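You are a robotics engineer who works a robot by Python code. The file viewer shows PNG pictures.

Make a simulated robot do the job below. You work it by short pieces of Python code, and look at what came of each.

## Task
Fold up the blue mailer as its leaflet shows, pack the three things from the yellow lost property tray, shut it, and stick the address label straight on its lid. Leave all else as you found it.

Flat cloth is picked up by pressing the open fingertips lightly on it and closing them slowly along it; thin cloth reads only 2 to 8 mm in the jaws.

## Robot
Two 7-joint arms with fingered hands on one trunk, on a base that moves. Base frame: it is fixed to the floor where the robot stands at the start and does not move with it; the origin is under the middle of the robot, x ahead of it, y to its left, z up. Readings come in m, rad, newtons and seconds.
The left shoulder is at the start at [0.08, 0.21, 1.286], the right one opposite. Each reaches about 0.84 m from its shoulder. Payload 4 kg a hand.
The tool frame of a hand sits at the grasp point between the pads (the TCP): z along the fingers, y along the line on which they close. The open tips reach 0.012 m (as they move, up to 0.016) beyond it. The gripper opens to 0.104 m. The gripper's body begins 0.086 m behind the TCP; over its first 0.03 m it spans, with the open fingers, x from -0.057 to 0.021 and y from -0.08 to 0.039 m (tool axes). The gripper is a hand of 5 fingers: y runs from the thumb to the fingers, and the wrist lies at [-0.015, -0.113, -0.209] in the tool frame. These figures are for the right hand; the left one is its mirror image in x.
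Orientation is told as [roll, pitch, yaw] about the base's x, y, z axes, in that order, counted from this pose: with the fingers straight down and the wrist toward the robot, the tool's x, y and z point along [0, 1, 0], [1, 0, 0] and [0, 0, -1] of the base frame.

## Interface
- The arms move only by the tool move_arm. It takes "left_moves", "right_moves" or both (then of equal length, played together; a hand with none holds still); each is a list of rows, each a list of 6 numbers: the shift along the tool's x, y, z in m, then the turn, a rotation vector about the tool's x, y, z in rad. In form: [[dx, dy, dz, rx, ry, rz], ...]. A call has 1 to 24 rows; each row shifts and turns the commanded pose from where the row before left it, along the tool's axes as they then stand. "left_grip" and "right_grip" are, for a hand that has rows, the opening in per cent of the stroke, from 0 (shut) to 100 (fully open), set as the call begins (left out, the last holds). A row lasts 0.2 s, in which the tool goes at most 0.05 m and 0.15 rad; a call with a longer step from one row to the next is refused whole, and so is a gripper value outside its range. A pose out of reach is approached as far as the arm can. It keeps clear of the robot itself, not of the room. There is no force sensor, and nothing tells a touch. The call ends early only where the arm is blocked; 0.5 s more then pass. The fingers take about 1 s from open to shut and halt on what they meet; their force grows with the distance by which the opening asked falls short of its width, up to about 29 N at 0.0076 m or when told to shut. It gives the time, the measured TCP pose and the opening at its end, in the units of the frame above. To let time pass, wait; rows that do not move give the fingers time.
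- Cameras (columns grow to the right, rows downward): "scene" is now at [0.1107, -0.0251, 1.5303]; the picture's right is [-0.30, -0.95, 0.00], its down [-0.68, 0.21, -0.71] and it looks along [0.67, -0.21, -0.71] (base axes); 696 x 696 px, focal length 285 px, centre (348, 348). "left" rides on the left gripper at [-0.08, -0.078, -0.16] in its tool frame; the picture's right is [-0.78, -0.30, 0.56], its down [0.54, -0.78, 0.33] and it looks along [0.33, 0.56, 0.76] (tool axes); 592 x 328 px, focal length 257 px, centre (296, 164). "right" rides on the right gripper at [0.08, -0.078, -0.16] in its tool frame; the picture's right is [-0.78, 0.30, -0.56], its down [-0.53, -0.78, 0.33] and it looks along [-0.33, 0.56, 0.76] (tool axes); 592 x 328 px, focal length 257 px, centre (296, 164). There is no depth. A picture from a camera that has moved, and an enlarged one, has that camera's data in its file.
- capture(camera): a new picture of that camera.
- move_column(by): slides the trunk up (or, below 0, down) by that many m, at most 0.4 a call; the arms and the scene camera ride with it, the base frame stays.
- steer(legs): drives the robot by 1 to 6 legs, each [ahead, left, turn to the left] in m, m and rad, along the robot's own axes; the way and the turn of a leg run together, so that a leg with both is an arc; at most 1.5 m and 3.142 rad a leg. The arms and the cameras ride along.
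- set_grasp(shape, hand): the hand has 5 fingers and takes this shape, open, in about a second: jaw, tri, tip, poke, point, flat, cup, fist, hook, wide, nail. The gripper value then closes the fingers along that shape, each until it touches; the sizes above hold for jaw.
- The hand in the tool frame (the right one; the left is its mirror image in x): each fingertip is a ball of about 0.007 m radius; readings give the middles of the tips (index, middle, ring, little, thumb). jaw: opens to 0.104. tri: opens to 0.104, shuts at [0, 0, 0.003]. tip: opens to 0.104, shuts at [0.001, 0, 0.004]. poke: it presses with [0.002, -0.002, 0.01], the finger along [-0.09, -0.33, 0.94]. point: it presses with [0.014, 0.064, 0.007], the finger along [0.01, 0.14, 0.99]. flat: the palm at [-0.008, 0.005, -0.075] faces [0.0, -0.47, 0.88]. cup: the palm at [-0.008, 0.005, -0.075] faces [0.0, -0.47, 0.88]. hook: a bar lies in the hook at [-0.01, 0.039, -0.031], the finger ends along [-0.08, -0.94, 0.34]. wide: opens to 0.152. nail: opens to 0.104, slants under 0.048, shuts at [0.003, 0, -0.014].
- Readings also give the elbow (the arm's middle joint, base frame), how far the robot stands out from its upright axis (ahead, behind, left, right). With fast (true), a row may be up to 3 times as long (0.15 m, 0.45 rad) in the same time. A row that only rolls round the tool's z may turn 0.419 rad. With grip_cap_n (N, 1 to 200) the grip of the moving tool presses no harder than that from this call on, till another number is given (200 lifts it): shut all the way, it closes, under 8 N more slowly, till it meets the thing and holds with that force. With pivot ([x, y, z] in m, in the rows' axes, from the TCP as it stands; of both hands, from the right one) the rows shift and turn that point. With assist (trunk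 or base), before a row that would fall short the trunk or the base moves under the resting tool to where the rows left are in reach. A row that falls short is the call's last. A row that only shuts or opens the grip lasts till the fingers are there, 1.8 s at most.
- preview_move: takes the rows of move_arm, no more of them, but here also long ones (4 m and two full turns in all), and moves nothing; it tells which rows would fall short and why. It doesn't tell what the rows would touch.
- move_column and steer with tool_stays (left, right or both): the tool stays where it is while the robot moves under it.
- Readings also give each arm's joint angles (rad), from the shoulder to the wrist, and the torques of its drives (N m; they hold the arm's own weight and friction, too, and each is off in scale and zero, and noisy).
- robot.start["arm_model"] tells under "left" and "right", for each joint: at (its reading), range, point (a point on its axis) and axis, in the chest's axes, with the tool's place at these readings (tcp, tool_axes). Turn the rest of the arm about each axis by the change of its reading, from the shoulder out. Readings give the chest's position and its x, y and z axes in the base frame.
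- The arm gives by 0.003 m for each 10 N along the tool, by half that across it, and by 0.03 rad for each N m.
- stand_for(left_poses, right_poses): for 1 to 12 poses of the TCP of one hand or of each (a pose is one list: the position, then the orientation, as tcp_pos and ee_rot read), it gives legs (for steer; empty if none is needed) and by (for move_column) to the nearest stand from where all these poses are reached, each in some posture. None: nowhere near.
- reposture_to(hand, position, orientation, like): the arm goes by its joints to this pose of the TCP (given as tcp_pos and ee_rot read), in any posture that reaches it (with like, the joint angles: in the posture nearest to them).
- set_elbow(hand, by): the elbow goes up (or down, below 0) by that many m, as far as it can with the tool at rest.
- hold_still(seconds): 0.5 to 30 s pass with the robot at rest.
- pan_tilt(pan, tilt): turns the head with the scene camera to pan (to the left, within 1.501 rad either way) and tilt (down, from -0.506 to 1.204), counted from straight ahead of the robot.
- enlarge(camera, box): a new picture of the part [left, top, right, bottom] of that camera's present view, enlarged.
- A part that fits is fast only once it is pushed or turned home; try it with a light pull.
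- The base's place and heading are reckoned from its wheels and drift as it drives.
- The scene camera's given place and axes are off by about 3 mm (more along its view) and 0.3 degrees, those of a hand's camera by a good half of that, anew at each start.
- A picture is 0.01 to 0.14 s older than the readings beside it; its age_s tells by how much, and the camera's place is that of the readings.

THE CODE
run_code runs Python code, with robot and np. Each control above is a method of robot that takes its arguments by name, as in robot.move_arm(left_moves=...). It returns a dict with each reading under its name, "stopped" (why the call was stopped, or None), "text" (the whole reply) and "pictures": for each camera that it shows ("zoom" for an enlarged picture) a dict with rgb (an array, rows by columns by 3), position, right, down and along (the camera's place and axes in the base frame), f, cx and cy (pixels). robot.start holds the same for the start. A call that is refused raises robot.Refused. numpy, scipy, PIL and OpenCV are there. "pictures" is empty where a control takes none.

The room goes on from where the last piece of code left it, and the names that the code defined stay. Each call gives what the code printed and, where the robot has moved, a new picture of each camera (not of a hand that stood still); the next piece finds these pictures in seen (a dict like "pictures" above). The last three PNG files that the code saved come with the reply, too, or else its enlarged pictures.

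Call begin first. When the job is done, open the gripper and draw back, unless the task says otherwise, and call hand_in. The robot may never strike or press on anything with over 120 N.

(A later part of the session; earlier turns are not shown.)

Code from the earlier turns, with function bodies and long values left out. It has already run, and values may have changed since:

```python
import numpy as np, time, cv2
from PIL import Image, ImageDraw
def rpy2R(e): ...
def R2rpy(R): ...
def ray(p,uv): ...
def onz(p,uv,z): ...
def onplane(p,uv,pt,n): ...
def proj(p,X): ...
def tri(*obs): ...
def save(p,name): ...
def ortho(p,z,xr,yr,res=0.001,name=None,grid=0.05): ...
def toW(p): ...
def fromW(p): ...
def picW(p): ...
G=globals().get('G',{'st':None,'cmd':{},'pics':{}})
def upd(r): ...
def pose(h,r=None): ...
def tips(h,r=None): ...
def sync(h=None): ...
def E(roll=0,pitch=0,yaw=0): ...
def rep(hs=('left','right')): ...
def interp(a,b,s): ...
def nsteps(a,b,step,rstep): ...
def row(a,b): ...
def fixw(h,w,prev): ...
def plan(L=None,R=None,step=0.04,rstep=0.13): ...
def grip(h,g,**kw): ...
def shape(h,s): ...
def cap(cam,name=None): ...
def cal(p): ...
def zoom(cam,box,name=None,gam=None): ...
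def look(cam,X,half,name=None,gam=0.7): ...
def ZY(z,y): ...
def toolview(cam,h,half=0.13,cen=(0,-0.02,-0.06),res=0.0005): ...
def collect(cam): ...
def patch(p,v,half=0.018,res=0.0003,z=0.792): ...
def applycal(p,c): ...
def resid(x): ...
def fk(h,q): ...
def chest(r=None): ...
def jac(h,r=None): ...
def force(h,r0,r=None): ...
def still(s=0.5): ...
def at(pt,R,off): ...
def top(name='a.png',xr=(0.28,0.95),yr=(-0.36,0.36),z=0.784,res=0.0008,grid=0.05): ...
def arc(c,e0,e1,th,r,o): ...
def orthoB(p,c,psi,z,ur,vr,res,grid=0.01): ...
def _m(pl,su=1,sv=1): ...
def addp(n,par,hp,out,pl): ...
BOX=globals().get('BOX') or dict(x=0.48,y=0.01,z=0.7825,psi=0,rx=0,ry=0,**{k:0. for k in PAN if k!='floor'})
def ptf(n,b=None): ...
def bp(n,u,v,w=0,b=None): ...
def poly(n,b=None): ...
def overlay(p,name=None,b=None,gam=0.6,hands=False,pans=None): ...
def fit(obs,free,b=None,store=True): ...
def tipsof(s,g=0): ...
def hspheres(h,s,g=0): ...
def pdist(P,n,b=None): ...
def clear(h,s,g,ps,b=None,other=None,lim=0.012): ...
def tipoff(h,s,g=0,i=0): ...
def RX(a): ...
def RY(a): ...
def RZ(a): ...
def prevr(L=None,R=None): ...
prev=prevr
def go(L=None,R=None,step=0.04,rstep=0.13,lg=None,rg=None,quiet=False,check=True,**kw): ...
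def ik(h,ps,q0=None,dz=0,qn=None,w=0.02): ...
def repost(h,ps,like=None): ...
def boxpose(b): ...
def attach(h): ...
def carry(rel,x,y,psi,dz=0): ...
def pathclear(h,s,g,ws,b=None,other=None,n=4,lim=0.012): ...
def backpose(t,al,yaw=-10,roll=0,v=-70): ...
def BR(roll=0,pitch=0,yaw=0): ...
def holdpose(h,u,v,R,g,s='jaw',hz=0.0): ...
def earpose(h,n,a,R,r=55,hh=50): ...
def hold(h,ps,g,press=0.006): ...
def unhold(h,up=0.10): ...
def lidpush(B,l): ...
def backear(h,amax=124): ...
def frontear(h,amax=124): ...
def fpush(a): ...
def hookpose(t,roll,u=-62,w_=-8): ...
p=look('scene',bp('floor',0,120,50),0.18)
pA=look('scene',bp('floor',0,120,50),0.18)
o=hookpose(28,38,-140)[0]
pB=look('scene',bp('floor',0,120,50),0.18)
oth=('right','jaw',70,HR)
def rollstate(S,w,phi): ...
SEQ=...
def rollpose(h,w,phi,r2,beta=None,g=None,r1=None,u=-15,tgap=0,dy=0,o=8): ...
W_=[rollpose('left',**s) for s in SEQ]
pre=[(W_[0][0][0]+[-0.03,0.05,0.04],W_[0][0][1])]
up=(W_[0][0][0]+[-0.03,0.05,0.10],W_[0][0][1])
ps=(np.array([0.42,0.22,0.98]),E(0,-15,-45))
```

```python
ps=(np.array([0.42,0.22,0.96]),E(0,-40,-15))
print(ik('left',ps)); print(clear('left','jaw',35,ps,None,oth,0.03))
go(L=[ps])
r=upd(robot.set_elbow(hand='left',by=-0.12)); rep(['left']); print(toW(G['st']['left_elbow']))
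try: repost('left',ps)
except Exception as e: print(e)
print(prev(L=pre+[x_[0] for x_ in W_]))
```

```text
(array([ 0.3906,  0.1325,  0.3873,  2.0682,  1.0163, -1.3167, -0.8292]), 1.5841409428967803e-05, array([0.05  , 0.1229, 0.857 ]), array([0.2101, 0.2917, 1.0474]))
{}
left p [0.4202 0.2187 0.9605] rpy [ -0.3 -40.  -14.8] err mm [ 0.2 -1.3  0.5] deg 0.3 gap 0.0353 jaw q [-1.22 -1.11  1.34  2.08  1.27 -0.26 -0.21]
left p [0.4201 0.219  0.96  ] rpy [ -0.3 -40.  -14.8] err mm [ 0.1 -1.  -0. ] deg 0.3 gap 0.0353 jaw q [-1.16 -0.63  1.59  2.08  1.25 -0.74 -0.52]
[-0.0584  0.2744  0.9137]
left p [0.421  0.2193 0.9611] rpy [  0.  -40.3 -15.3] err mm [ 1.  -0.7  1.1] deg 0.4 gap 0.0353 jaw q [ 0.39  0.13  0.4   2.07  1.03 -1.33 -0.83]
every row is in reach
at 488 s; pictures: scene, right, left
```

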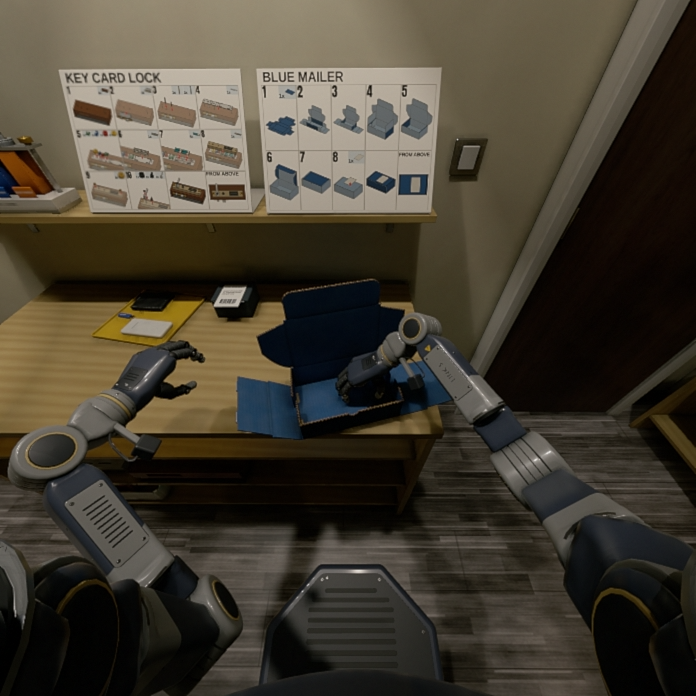

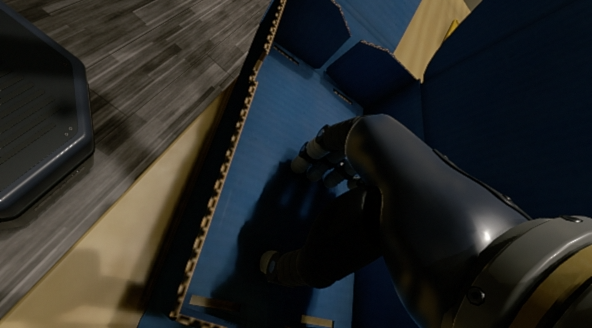

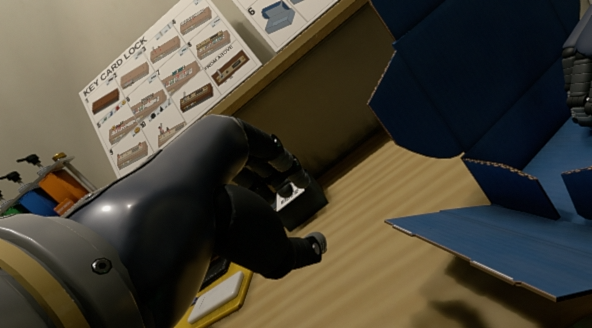

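```python
go(L=pre+[W_[0][0]],quiet=True)
print(prev(L=[x_[0] for x_ in W_[1:]]))
go(L=[x_[0] for x_ in W_[1:5]],step=0.012,rstep=0.07)
p=look('scene',bp('floor',0,110,60),0.16); overlay(p,'a.png',b=W_[4][3]);
```

```text
every row is in reach
left p [0.4196 0.0392 0.8928] rpy [ -0.1 -55.1 -75.3] err mm [-0.  -0.9  0.4] deg 0.2 gap 0.0362 jaw q [ 0.55  0.34 -0.18  1.35  1.68 -1.68 -1.46]
at 494 s; pictures: scene, left, a.png
```

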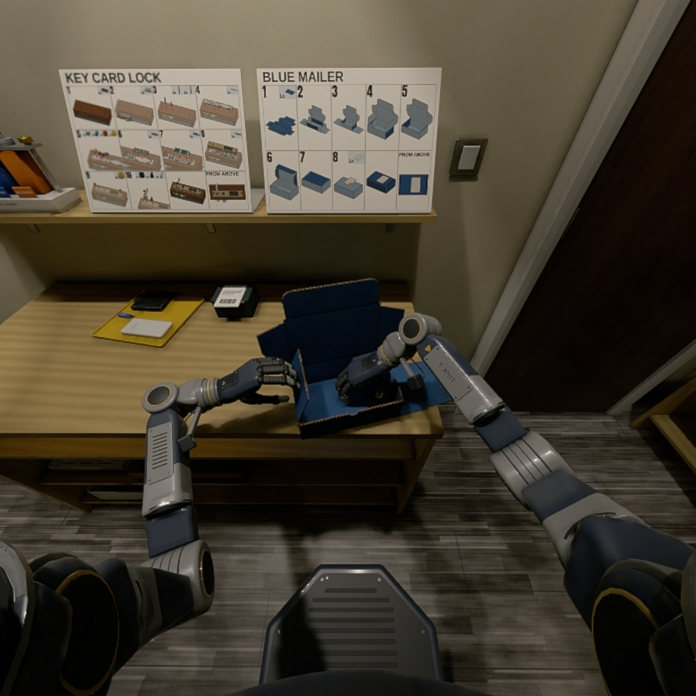

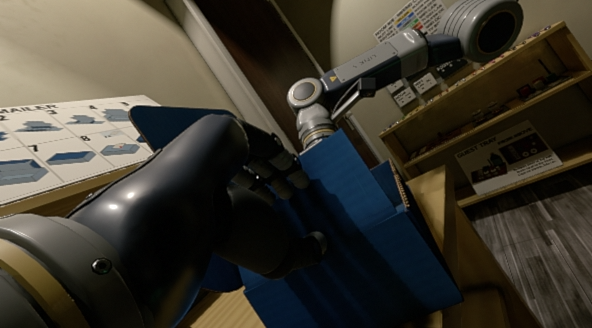

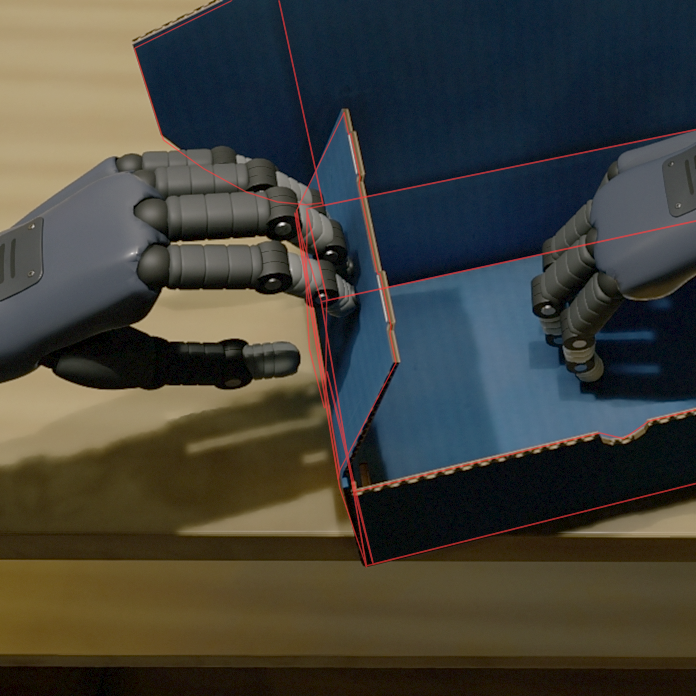

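```python
def gmove(h,a,b,dg=6,step=0.012):
    n=max(1,int(abs(b[1]-a[1])//dg))
    for i in range(1,n+1):
        ps=interp(a[0],b[0],i/n); g=a[1]+(b[1]-a[1])*i/n
        kw={h[0].upper():[ps]}
        if abs(g-G.setdefault('g',{}).get(h,-99))>=3.2: kw[h[0]+'g']=float(g); G['g'][h]=g
        go(step=step,rstep=0.08,quiet=True,check=False,**kw)
open('lib.py','a').write('''
def gmove(h,a,b,dg=6,step=0.012):
    n=max(1,int(abs(b[1]-a[1])//dg))
    for i in range(1,n+1):
        ps=interp(a[0],b[0],i/n); g=a[1]+(b[1]-a[1])*i/n
        kw={h[0].upper():[ps]}
        if abs(g-G.setdefault('g',{}).get(h,-99))>=3.2: kw[h[0]+'g']=float(g); G['g'][h]=g
        go(step=step,rstep=0.08,quiet=True,check=False,**kw)
''')
G['g']={'left':35}
for i in (5,6,7): gmove('left',W_[i-1],W_[i])
rep(['left']); print(G['st']['left_fingertips'])
p=look('scene',bp('floor',0,90,60),0.14); overlay(p,'a.png',b=W_[7][3]);
p=look('right',bp('floor',0,100,50),0.08); overlay(p,'b.png',b=W_[7][3]);
p=look('left',bp('floor',-50,100,60),0.06); overlay(p,'c.png',b=W_[7][3]);
```

```text
left p [0.4254 0.0169 0.852 ] rpy [  0.1 -30.6 -75.1] err mm [-0.6  1.1 -1.2] deg 0.3 gap 0.0503 jaw q [ 0.53  0.38 -0.34  1.5   1.3  -1.59 -1.27]
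[[-0.0048, 0.0311, 0.0035], [0.0107, 0.0335, 0.0035], [0.0271, 0.0294, -0.0002], [0.0429, 0.0322, -0.0126], [0.0007, -0.0337, 0.0034]]
at 500 s; pictures: scene, left, a.png, b.png, c.png
```

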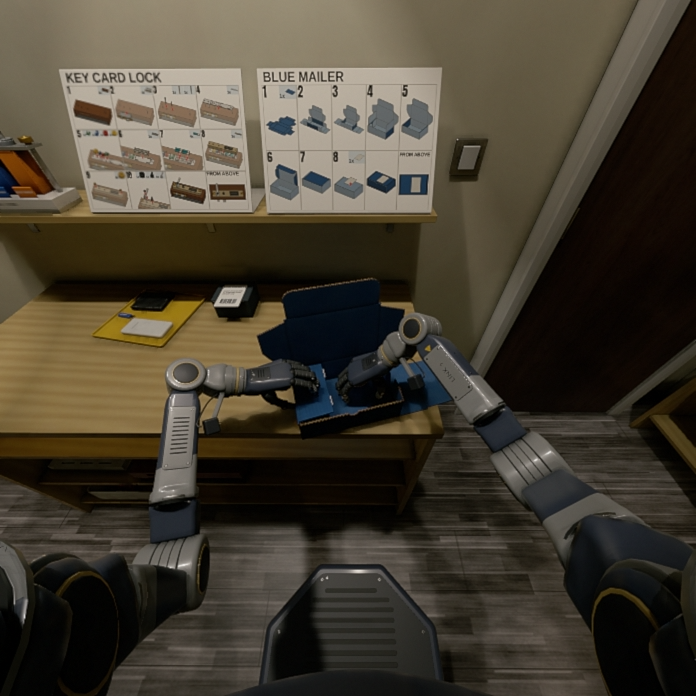

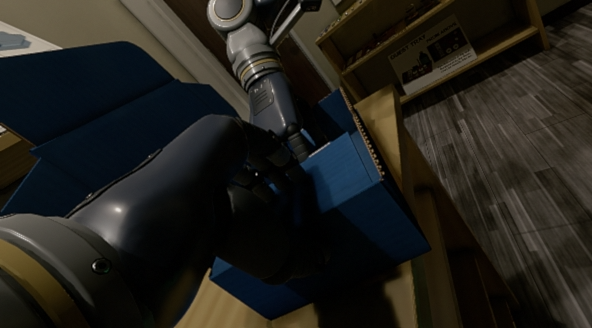

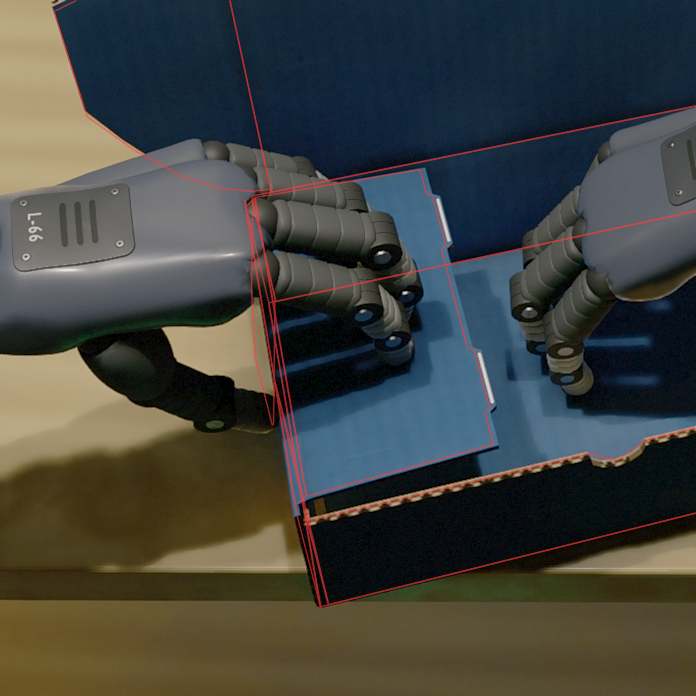

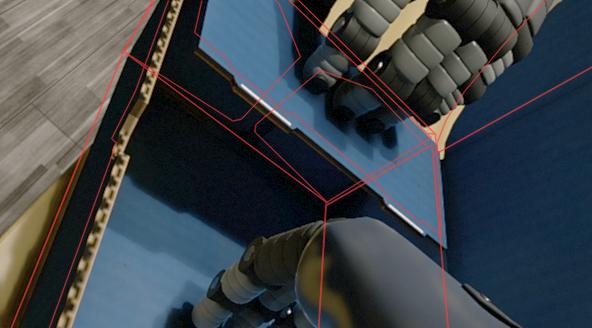

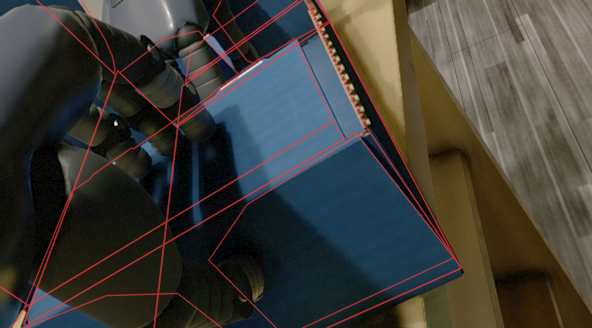

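```python
for i in (8,9,10,11):
    gmove('left',W_[i-1],W_[i]); print(W_[i][1],G['st']['left_finger_gap'],G['st']['left_fingertips'][1],G['st']['left_fingertips'][4])
p=look('scene',bp('floor',0,90,60),0.14); overlay(p,'a.png',b=W_[11][3]);
p=look('right',bp('floor',0,100,30),0.07); overlay(p,'b.png',b=W_[11][3],gam=0.5,pans=['IL']);
p=look('left',bp('floor',-50,100,60),0.06); overlay(p,'c.png',b=W_[11][3],pans=['IL']);
```

```text
53.3 0.0538 [0.0103, 0.0353, 0.0045] [-0.0003, -0.0352, 0.003]
47.4 0.0465 [0.0105, 0.0318, 0.0042] [0.0007, -0.0297, 0.0029]
40.3 0.0406 [0.0109, 0.0277, 0.0037] [-0.0001, -0.0271, 0.0032]
31.6 0.0342 [0.0115, 0.0254, 0.0044] [-0.0001, -0.0221, 0.0019]
at 504 s; pictures: scene, left, a.png, b.png, c.png
```

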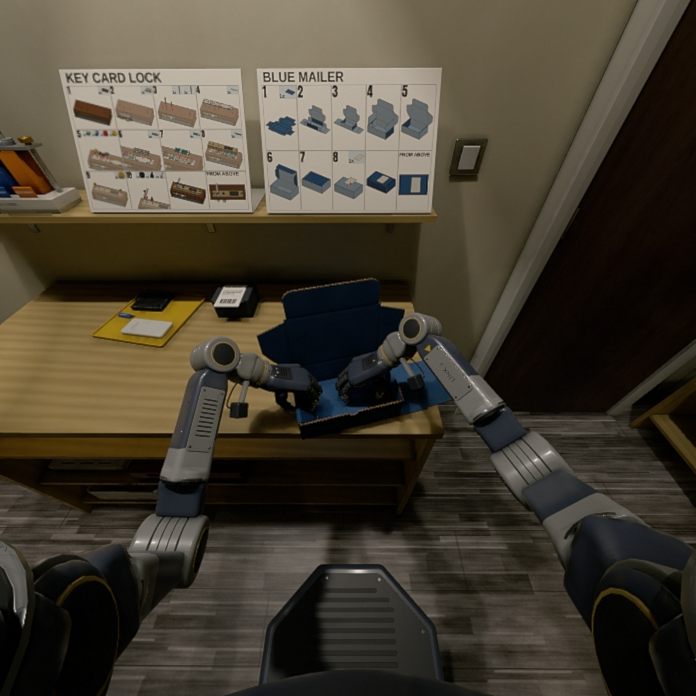

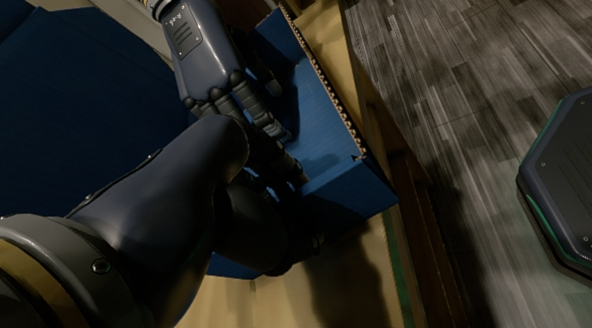

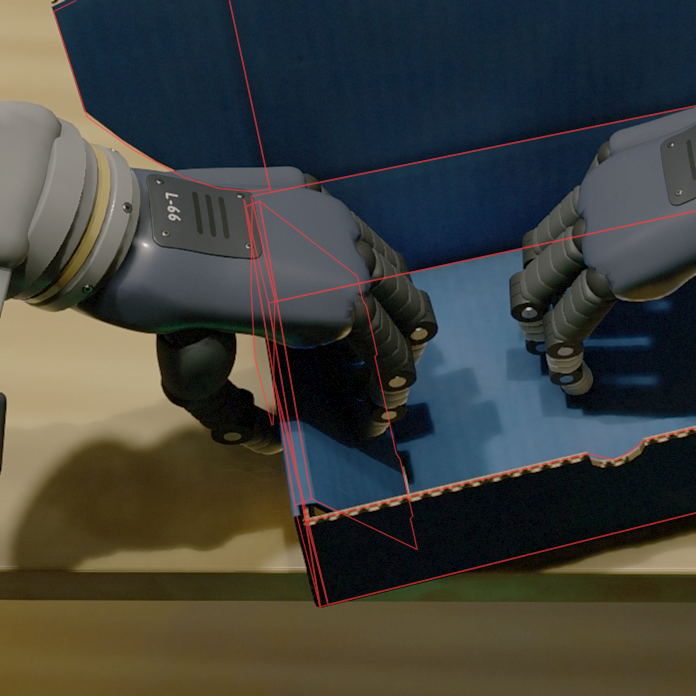

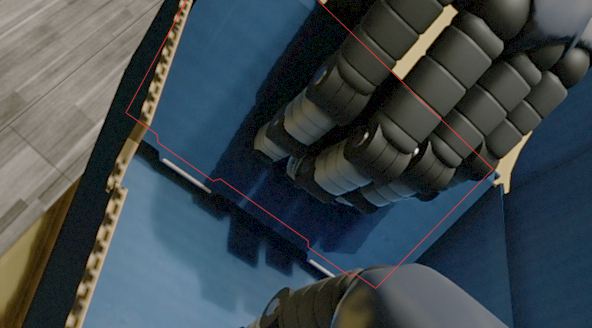

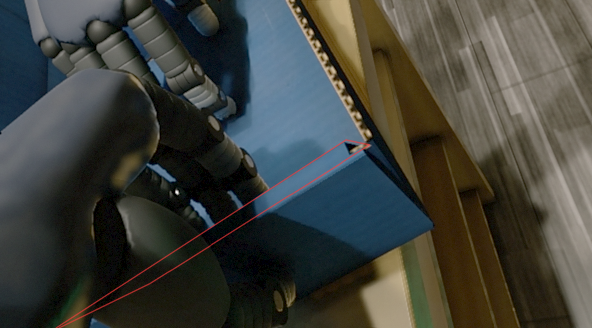

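```python
for i in (12,13):
    gmove('left',W_[i-1],W_[i]); print(W_[i][1],G['st']['left_finger_gap'],G['st']['left_fingertips'][1],G['st']['left_fingertips'][4])
pa=look('right',bp('floor',0,110,10),0.06)
grip('left',0); still(0.7); print(G['st']['left_finger_gap'],G['st']['left_fingertips'])
p=look('scene',bp('floor',0,100,40),0.10); overlay(p,'a.png',b=W_[13][3],pans=['IL']);
p=look('right',bp('floor',0,110,10),0.06)
Image.fromarray(np.vstack([overlay(q_,b=W_[13][3],gam=0.45,pans=['IL']) for q_ in (pa,p)])).save('b.png')
```

```text
20.9 0.0278 [0.0116, 0.0186, 0.0038] [-0.0013, -0.0143, 0.0011]
8.7 0.0214 [0.011, 0.0191, 0.003] [0.0006, -0.0142, 0.0007]
0.0211 [[-0.0059, 0.0175, 0.0025], [0.011, 0.0191, 0.003], [0.0283, 0.0168, 0.0005], [0.0432, 0.016, -0.0131], [0.0006, -0.0142, 0.0007]]
at 508 s; pictures: scene, left, a.png, b.png
```

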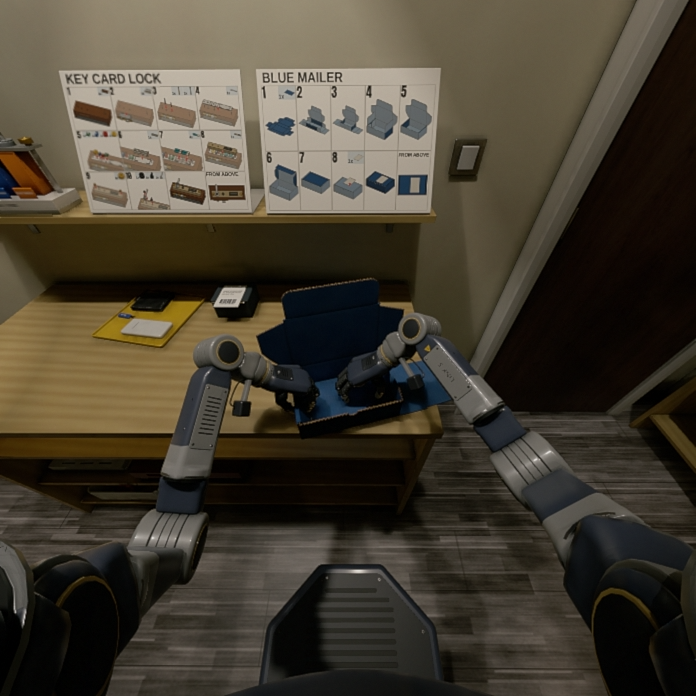

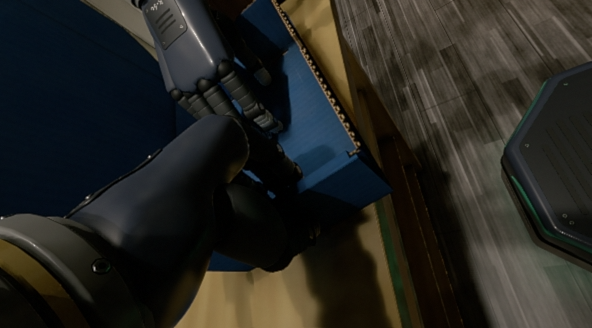

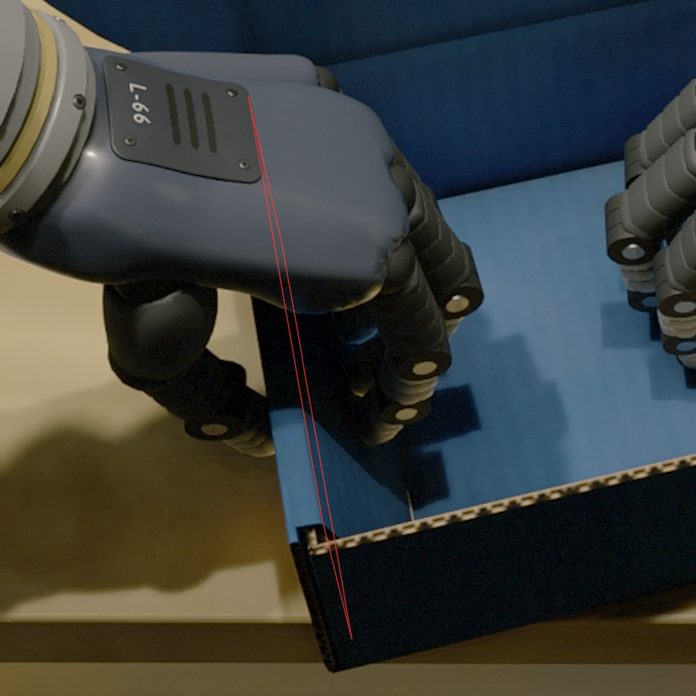

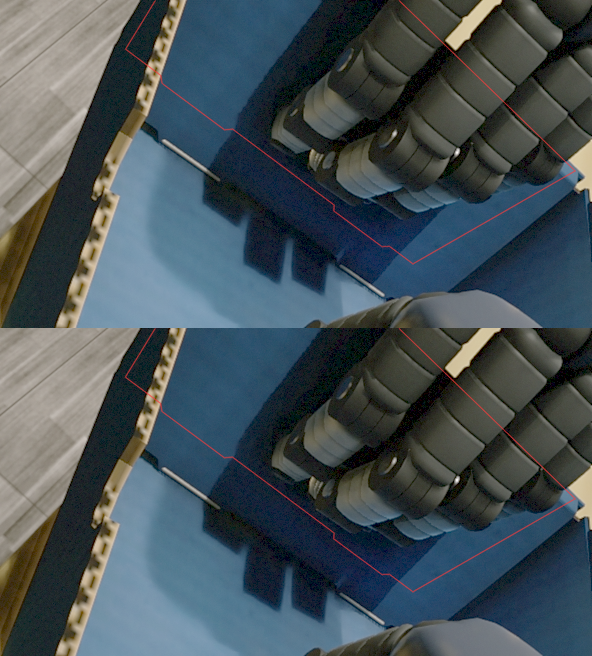

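```python
pl=look('left',bp('floor',-73,115,68),0.02,'a.png',0.5)
ps_=look('scene',bp('floor',-70,112,50),0.045,'b.png',0.45)
pr=look('right',bp('floor',-30,100,5),0.03,'c.png',0.45)
print(force('left',G['st']), pose('left'), G['cmd']['left'][0])
```

```text
[0. 0. 0.] (array([0.4235, 0.0292, 0.8184]), array([[ 0.9677,  0.252 ,  0.0108],
       [ 0.2522, -0.9676, -0.0137],
       [ 0.007 ,  0.016 , -0.9998]])) [0.4214 0.0331 0.81  ]
at 508 s; pictures: a.png, b.png, c.png
```

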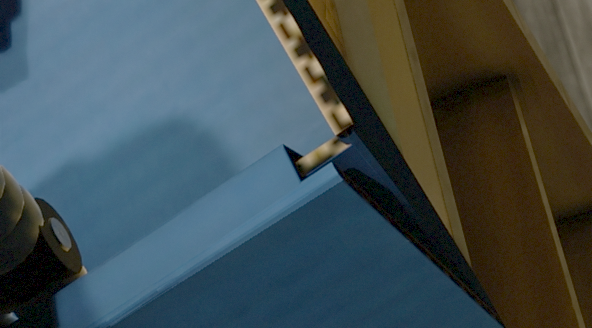

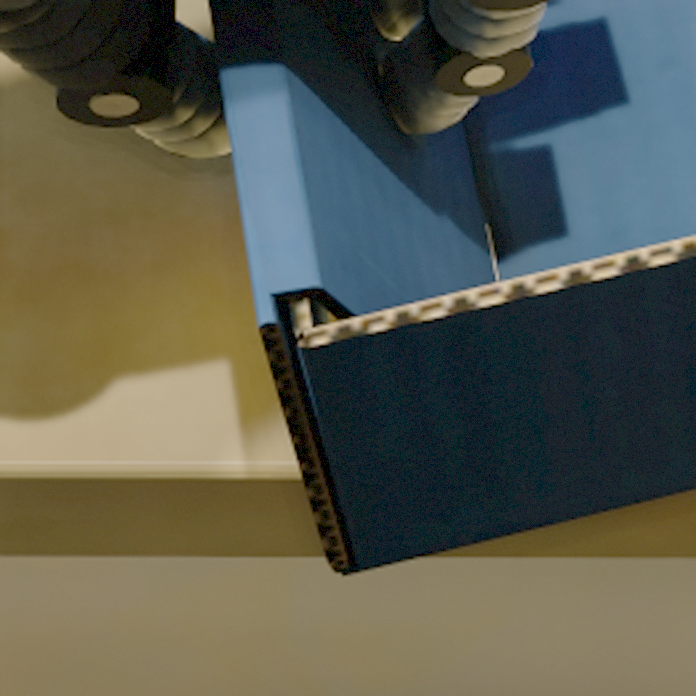

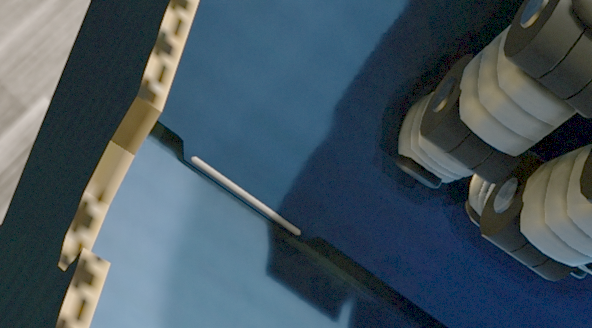

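```python
r0=G['st']; c=G['cmd']['left']
for z in (0.815,0.819,0.822):
    go(L=[[c[0][0]+0.001,c[0][1]-0.002,z]],quiet=True); print(z,pose('left')[0],G['st']['left_finger_gap'],force('left',r0).round(1))
pr=look('right',bp('floor',0,110,10),0.06); overlay(pr,'a.png',b=W_[13][3],gam=0.45,pans=['IL']);
```

```text
0.815 [0.4239 0.0288 0.8188] 0.0201 [ 1.  -3.3  7.6]
0.819 [0.4228 0.0283 0.8175] 0.0199 [-2.1 -2.7 15.6]
0.822 [0.4226 0.0305 0.8211] 0.0142 [ 2.1 -6.3 22.2]
at 510 s; pictures: scene, left, a.png
```

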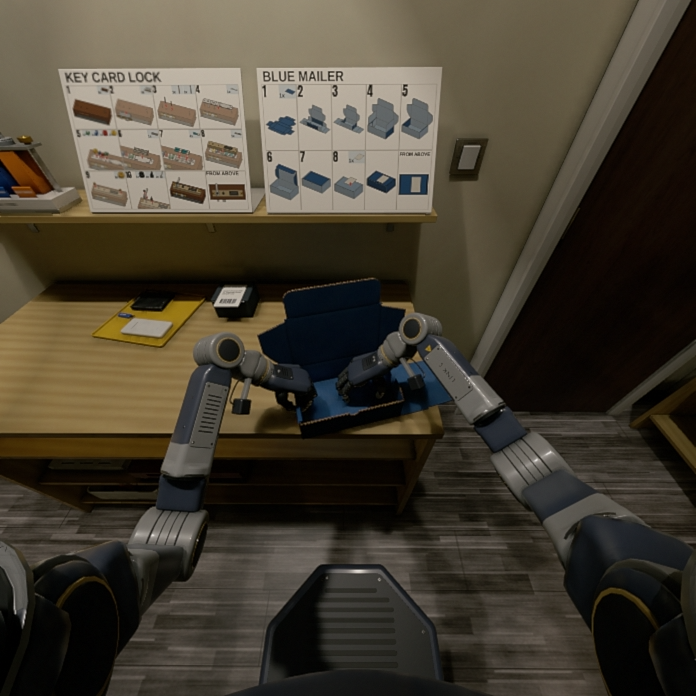

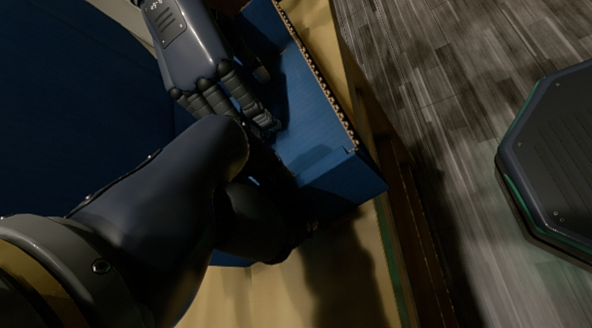

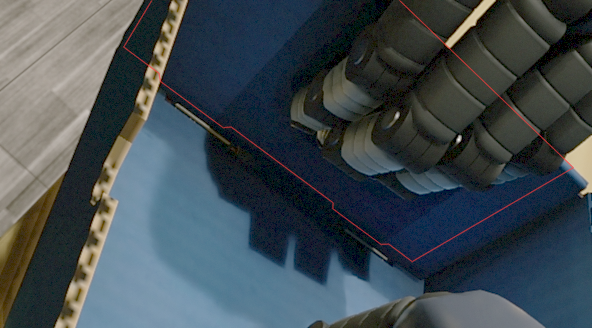

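```python
still(1.0); print(G['st']['left_finger_gap'],G['st']['left_fingertips'],pose('left')[0])
pr=look('right',bp('floor',-40,110,0),0.022,'a.png',0.4)
pr2=look('right',bp('floor',40,110,0),0.025,'b.png',0.4)
ps_=look('scene',bp('floor',-50,112,30),0.055,'c.png',0.45)
```

```text
0.0074 [[-0.0072, 0.0092, 0.003], [0.0113, 0.0088, 0.0019], [0.0263, 0.0116, -0.0018], [0.0434, 0.0112, -0.0134], [-0.0018, -0.0109, 0.0017]] [0.4241 0.0313 0.8203]
at 511 s; pictures: scene, a.png, b.png, c.png
```

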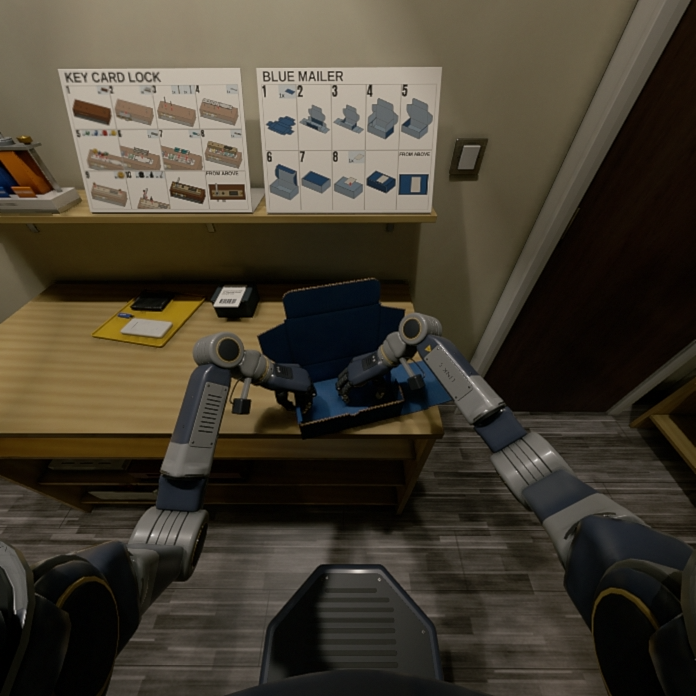

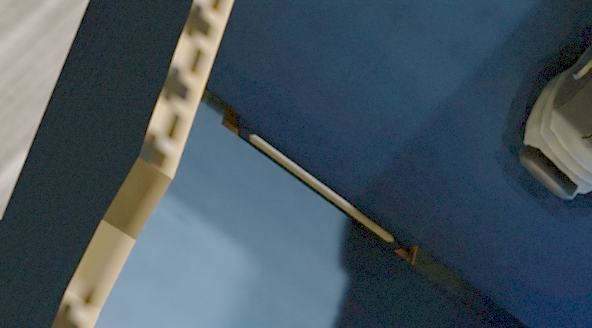

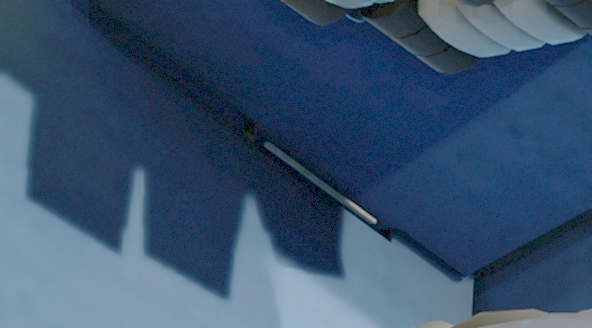

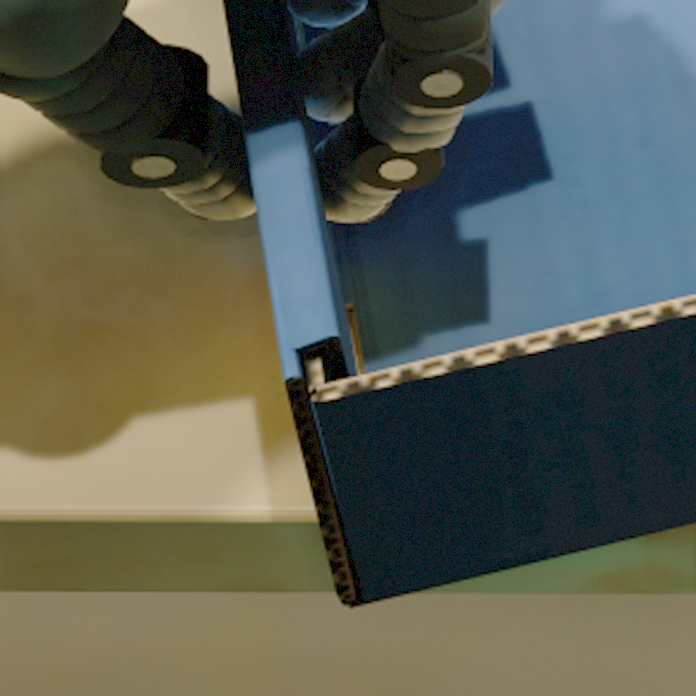

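```python
c=G['cmd']['left']; go(L=[c[0]-[0,0,0.006]],quiet=True); still(0.5); go(L=[c[0]-[0,0,0.002]],quiet=True)
grip('left',25); still(1.0); print(G['st']['left_finger_gap'])
pr=look('right',bp('floor',0,110,10),0.06,'a.png',0.45)
ps_=look('scene',bp('floor',-20,112,30),0.09,'c.png',0.45)
```

```text
0.0254
at 515 s; pictures: scene, left, a.png, c.png
```

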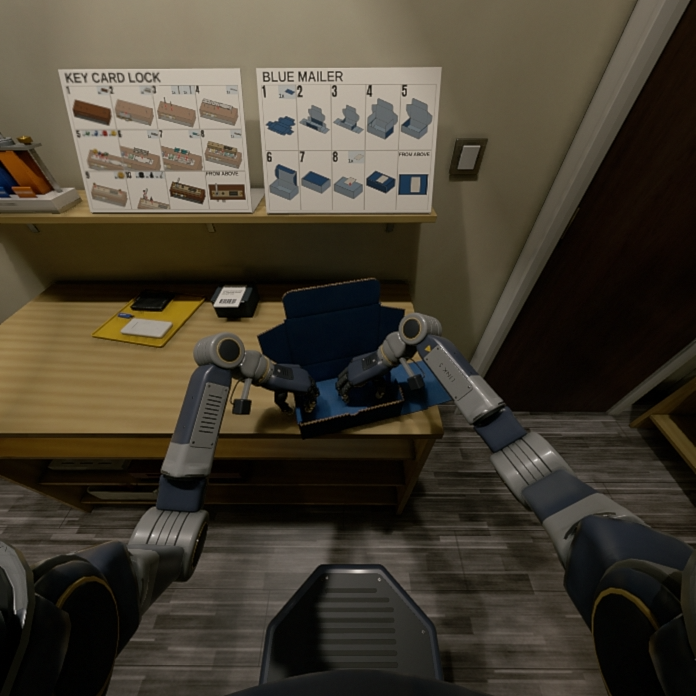

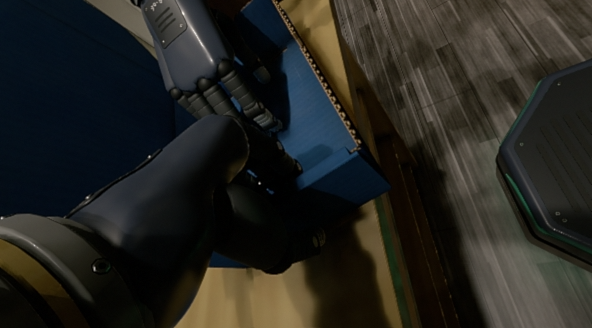

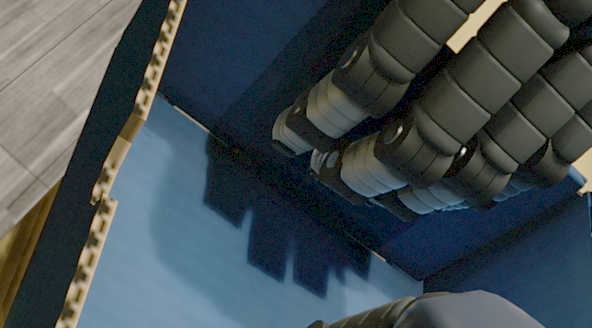

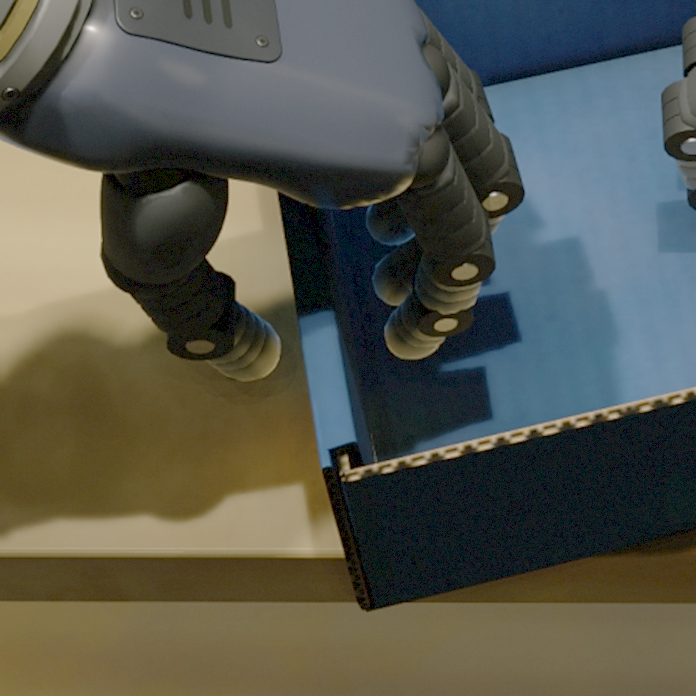

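```python
BOX.update(SL=90,TL=90,IL=90,eFL=90,eBL=90,F=88)
unhold('right',0.12)
go(R=[G['cmd']['right'][0]+[-0.05,-0.08,0.03],([0.36,-0.45,0.95],E(0,-15,40))],quiet=True)
c=G['cmd']['left']; go(L=[c[0]+[0,0.001,0.004]],quiet=True)
grip('left',0); G['g']['left']=0
rel=attach('left')
go(L=[carry(rel,0.463,-0.085,5,0.002),carry(rel,0.46,-0.10,-12,0.001)],step=0.012,rstep=0.05)
BOX.update(x=0.46,y=-0.10,psi=-12)
p=look('scene',[0.46,-0.12,0.87],0.28); overlay(p,'a.png');
```

```text
left p [0.4704 0.0173 0.8245] rpy [  -0.1   -0.2 -102. ] err mm [ 0.2  0.6 -0.5] deg 0.2 gap 0.0022 jaw q [ 0.3   0.83 -0.53  1.09  1.07 -1.78 -1.43]
at 526 s; pictures: scene, right, left, a.png
```

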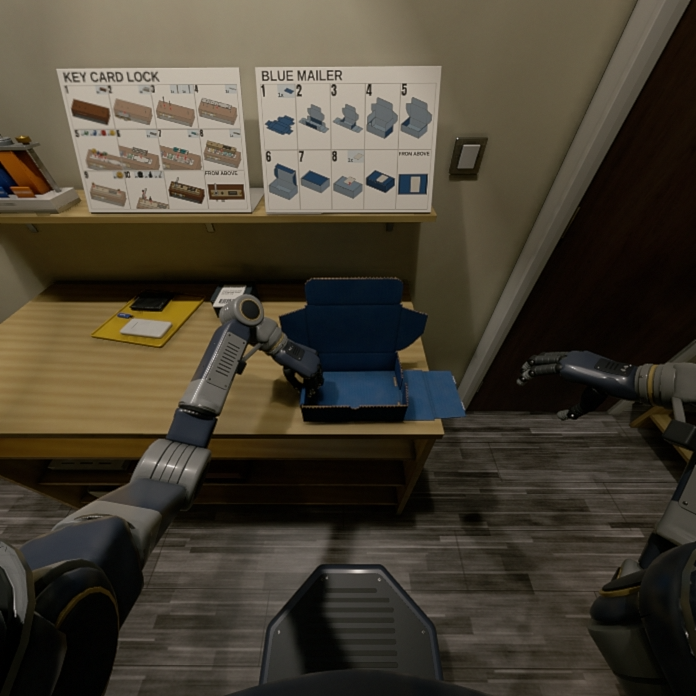

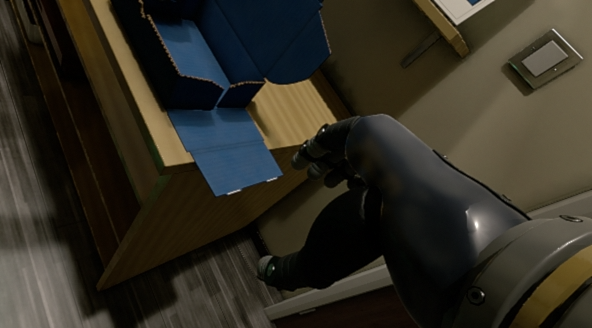

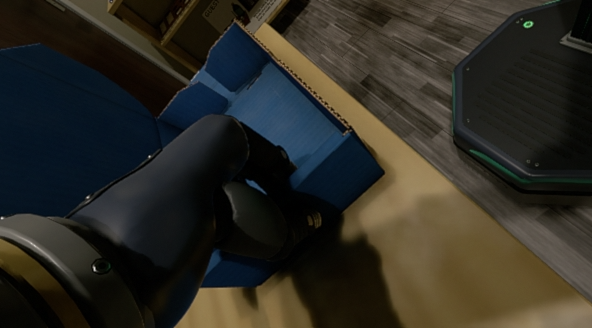

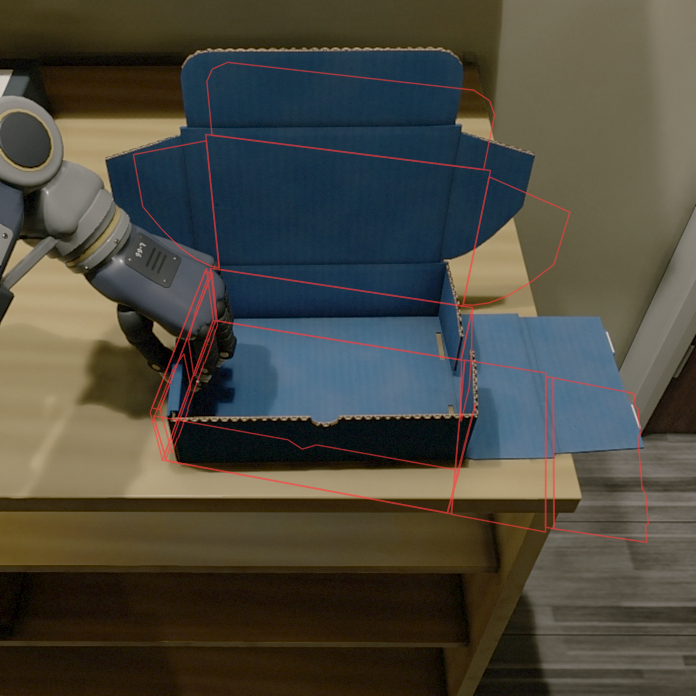

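```python
c=G['cmd']['left']
go(L=[(c[0]+[-0.003,-0.003,0],RZ(-10)@c[1])],step=0.01,rstep=0.04,quiet=True)
go(L=[G['cmd']['left'][0]-[0,0,0.001]],quiet=True)
grip('left',35); G['g']['left']=35
go(L=[G['cmd']['left'][0]+[0,0,0.09],([0.40,0.12,0.95],E(0,0,-60))],quiet=True)
BOX.update(x=0.46,y=-0.102,psi=-9.5)
p=look('scene',[0.46,-0.14,0.87],0.26); overlay(p,'a.png');
```

```text
at 531 s; pictures: scene, left, a.png
```

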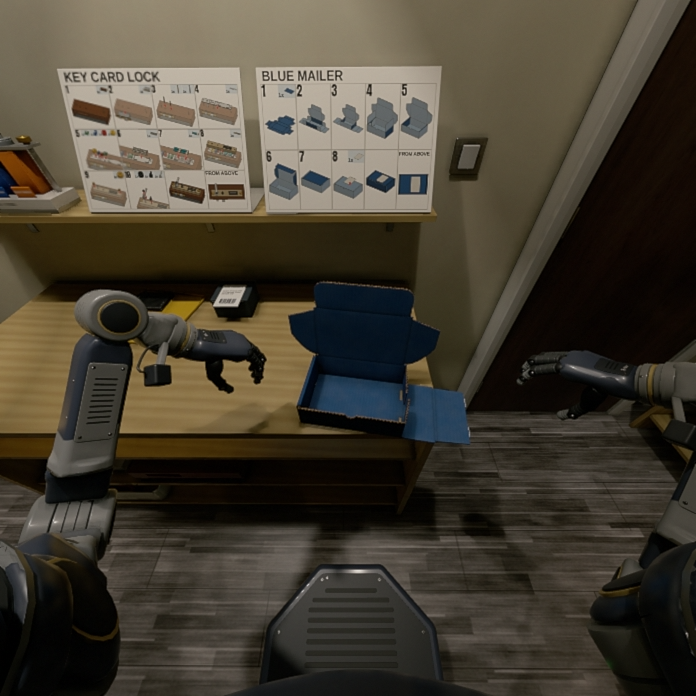

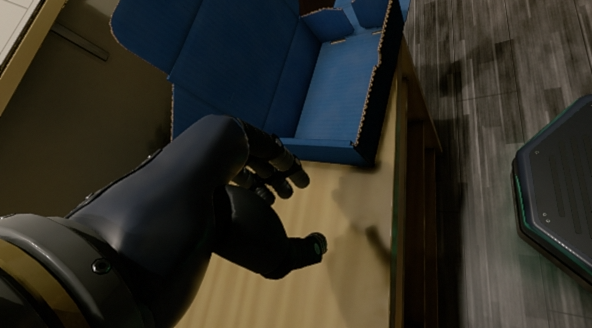

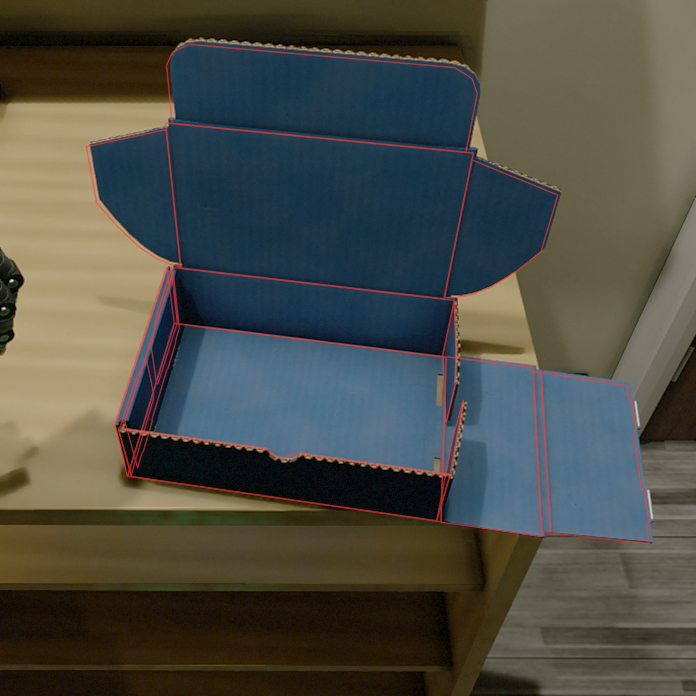

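```python
fit([(p,'floor',40,-114,(440,390)),(p,'IR',-70,-271,(653,542)),(p,'IR',70,-271,(634,383)),(p,'dR',269,-172.5,(561,189)),(p,'dL',269,172.5,(90,144)),(p,'SR',-77,-194,(544,536)),(p,'SR',77,-194,(538,366)),(p,'F',-149.5,117.3,(120,430)),(p,'F',-149.5,-117.3,(454,475)),(p,'B',149,-117.3,(458,298)),(p,'floor',76.5,113,(182,324)),(p,'eFR',-131,-189,(466,401))],['x','y','psi','B','lid','F','eFR'])
HL=holdpose('left',-8,40,BR(2,1,-80),70); print(clear('left','jaw',70,HL))
pathclear('left','jaw',70,[G['cmd']['left'],(HL[0]+[0,0,0.1],HL[1])])
hold('left',HL,70,0.013); G['g']['left']=70
oth=('left','jaw',70,HL)
shape('right','nail'); grip('right',45); thR=np.array(G['st']['right_fingertips'][4])
def hookposeR(t,roll,u=-62,w_=-8):
    k=min(1,max(t,0)/38); b=dict(BOX,SR=max(t,0),TR=9*k,IR=7*k)
    R=RZ(BOX['psi']*0.5)@RX(-roll)@E(0,-32,0)
    return at(bp('IR',u,-228,w_,b),R,thR),b
s0=hookposeR(0,0,-88,-12.5)[0]; s1=hookposeR(0,0,-62,-12.5)[0]
w=[(s0[0]+[0,0,0.07],s0[1]),s0,s1]
pathclear('right','nail',45,[G['cmd']['right']]+w,None,oth,lim=0.004)
sq=[(0,0),(15,12),(30,28),(45,42),(60,55),(75,66)]
print([clear('right','nail',45,*hookposeR(t,ro),oth,0.004) for t,ro in sq]); print(prev(R=w+[hookposeR(t,ro)[0] for t,ro in sq]))
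```

```text
{'x': 0.4604, 'y': -0.1048, 'psi': -9.3, 'B': 86.7, 'lid': 0.0, 'F': 86.9, 'eFR': 82.4} res mm [0.3 0.4 3.9 0.9 1.  1.3 2.  1.3 0.4 0.5 2.8 0.3]
{'floor': 'f0tip 0', 'table': 'f0tip 2'}
hold [  2.7  -2.7 -27.1] [0.7909 0.791  0.7959 0.8091 0.7905]
  seg 2 0.5 {'IR': 'thtip 4'}
  seg 2 0.75 {'IR': 'thtip 3'}
  seg 2 1.0 {'IR': 'thtip 3'}
[{'IR': 'thtip -1'}, {'IR': 'thtip -1'}, {'IR': 'thtip -1'}, {'IR': 'thtip -1'}, {'IR': 'thtip -1'}, {'IR': 'thtip -1'}]
every row is in reach
at 538 s; pictures: scene, right, left
```

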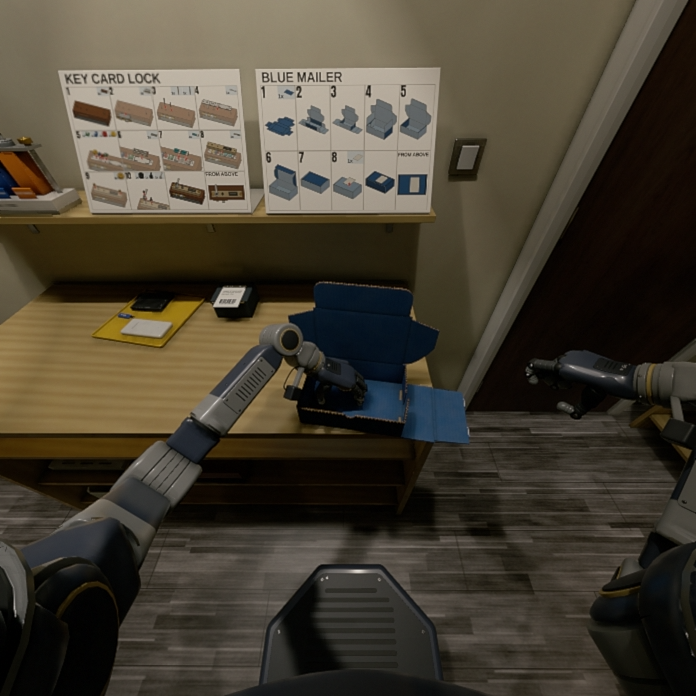

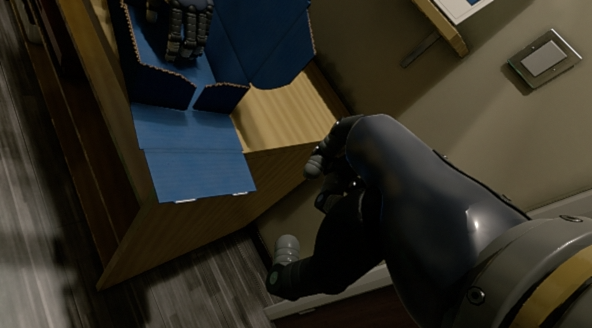

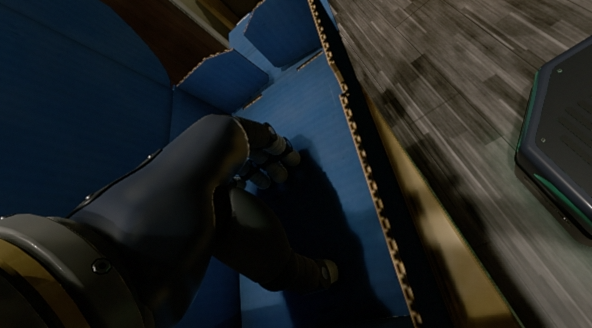

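```python
go(R=w[:1],quiet=True); go(R=w[1:],quiet=True,step=0.02); print(tips('right')[[0,4]])
go(R=[hookposeR(t,ro)[0] for t,ro in sq],step=0.012,rstep=0.07)
pA=look('scene',bp('floor',0,-120,50),0.18)
go(R=[hookposeR(t,ro)[0] for t,ro in ((60,55),(45,45),(28,38))],step=0.008,rstep=0.07,quiet=True)
o=hookposeR(28,38,-140)[0]
go(R=[o,(o[0]+[0,-0.05,0.10],E(0,-35,10)),([0.42,-0.42,0.96],E(0,-40,15))])
pB=look('scene',bp('floor',0,-120,50),0.18)
Image.fromarray(np.hstack([overlay(pA,b=hookposeR(75,0)[1]),overlay(pB,b=dict(BOX,SR=38))])).save('a.png')
```

```text
[[ 0.4175 -0.325   0.801 ]
 [ 0.3651 -0.3213  0.7693]]
Traceback (most recent call last):
  File "code86", line 3, in <module>
    go(R=[hookposeR(t,ro)[0] for t,ro in sq],step=0.012,rstep=0.07)
    ~~^^^^^^^^^^^^^^^^^^^^^^^^^^^^^^^^^^^^^^^^^^^^^^^^^^^^^^^^^^^^^
RuntimeError: PREVIEW: right hand would fall short: row 5, 6 (row 5: the arm would meet the robot's body; short by 0.025 m and 0.175 rad; another posture of the arm reaches the last pose; with assist the robot looks for a place from which the rows are in reach)
at 542 s; pictures: scene, right, left
```

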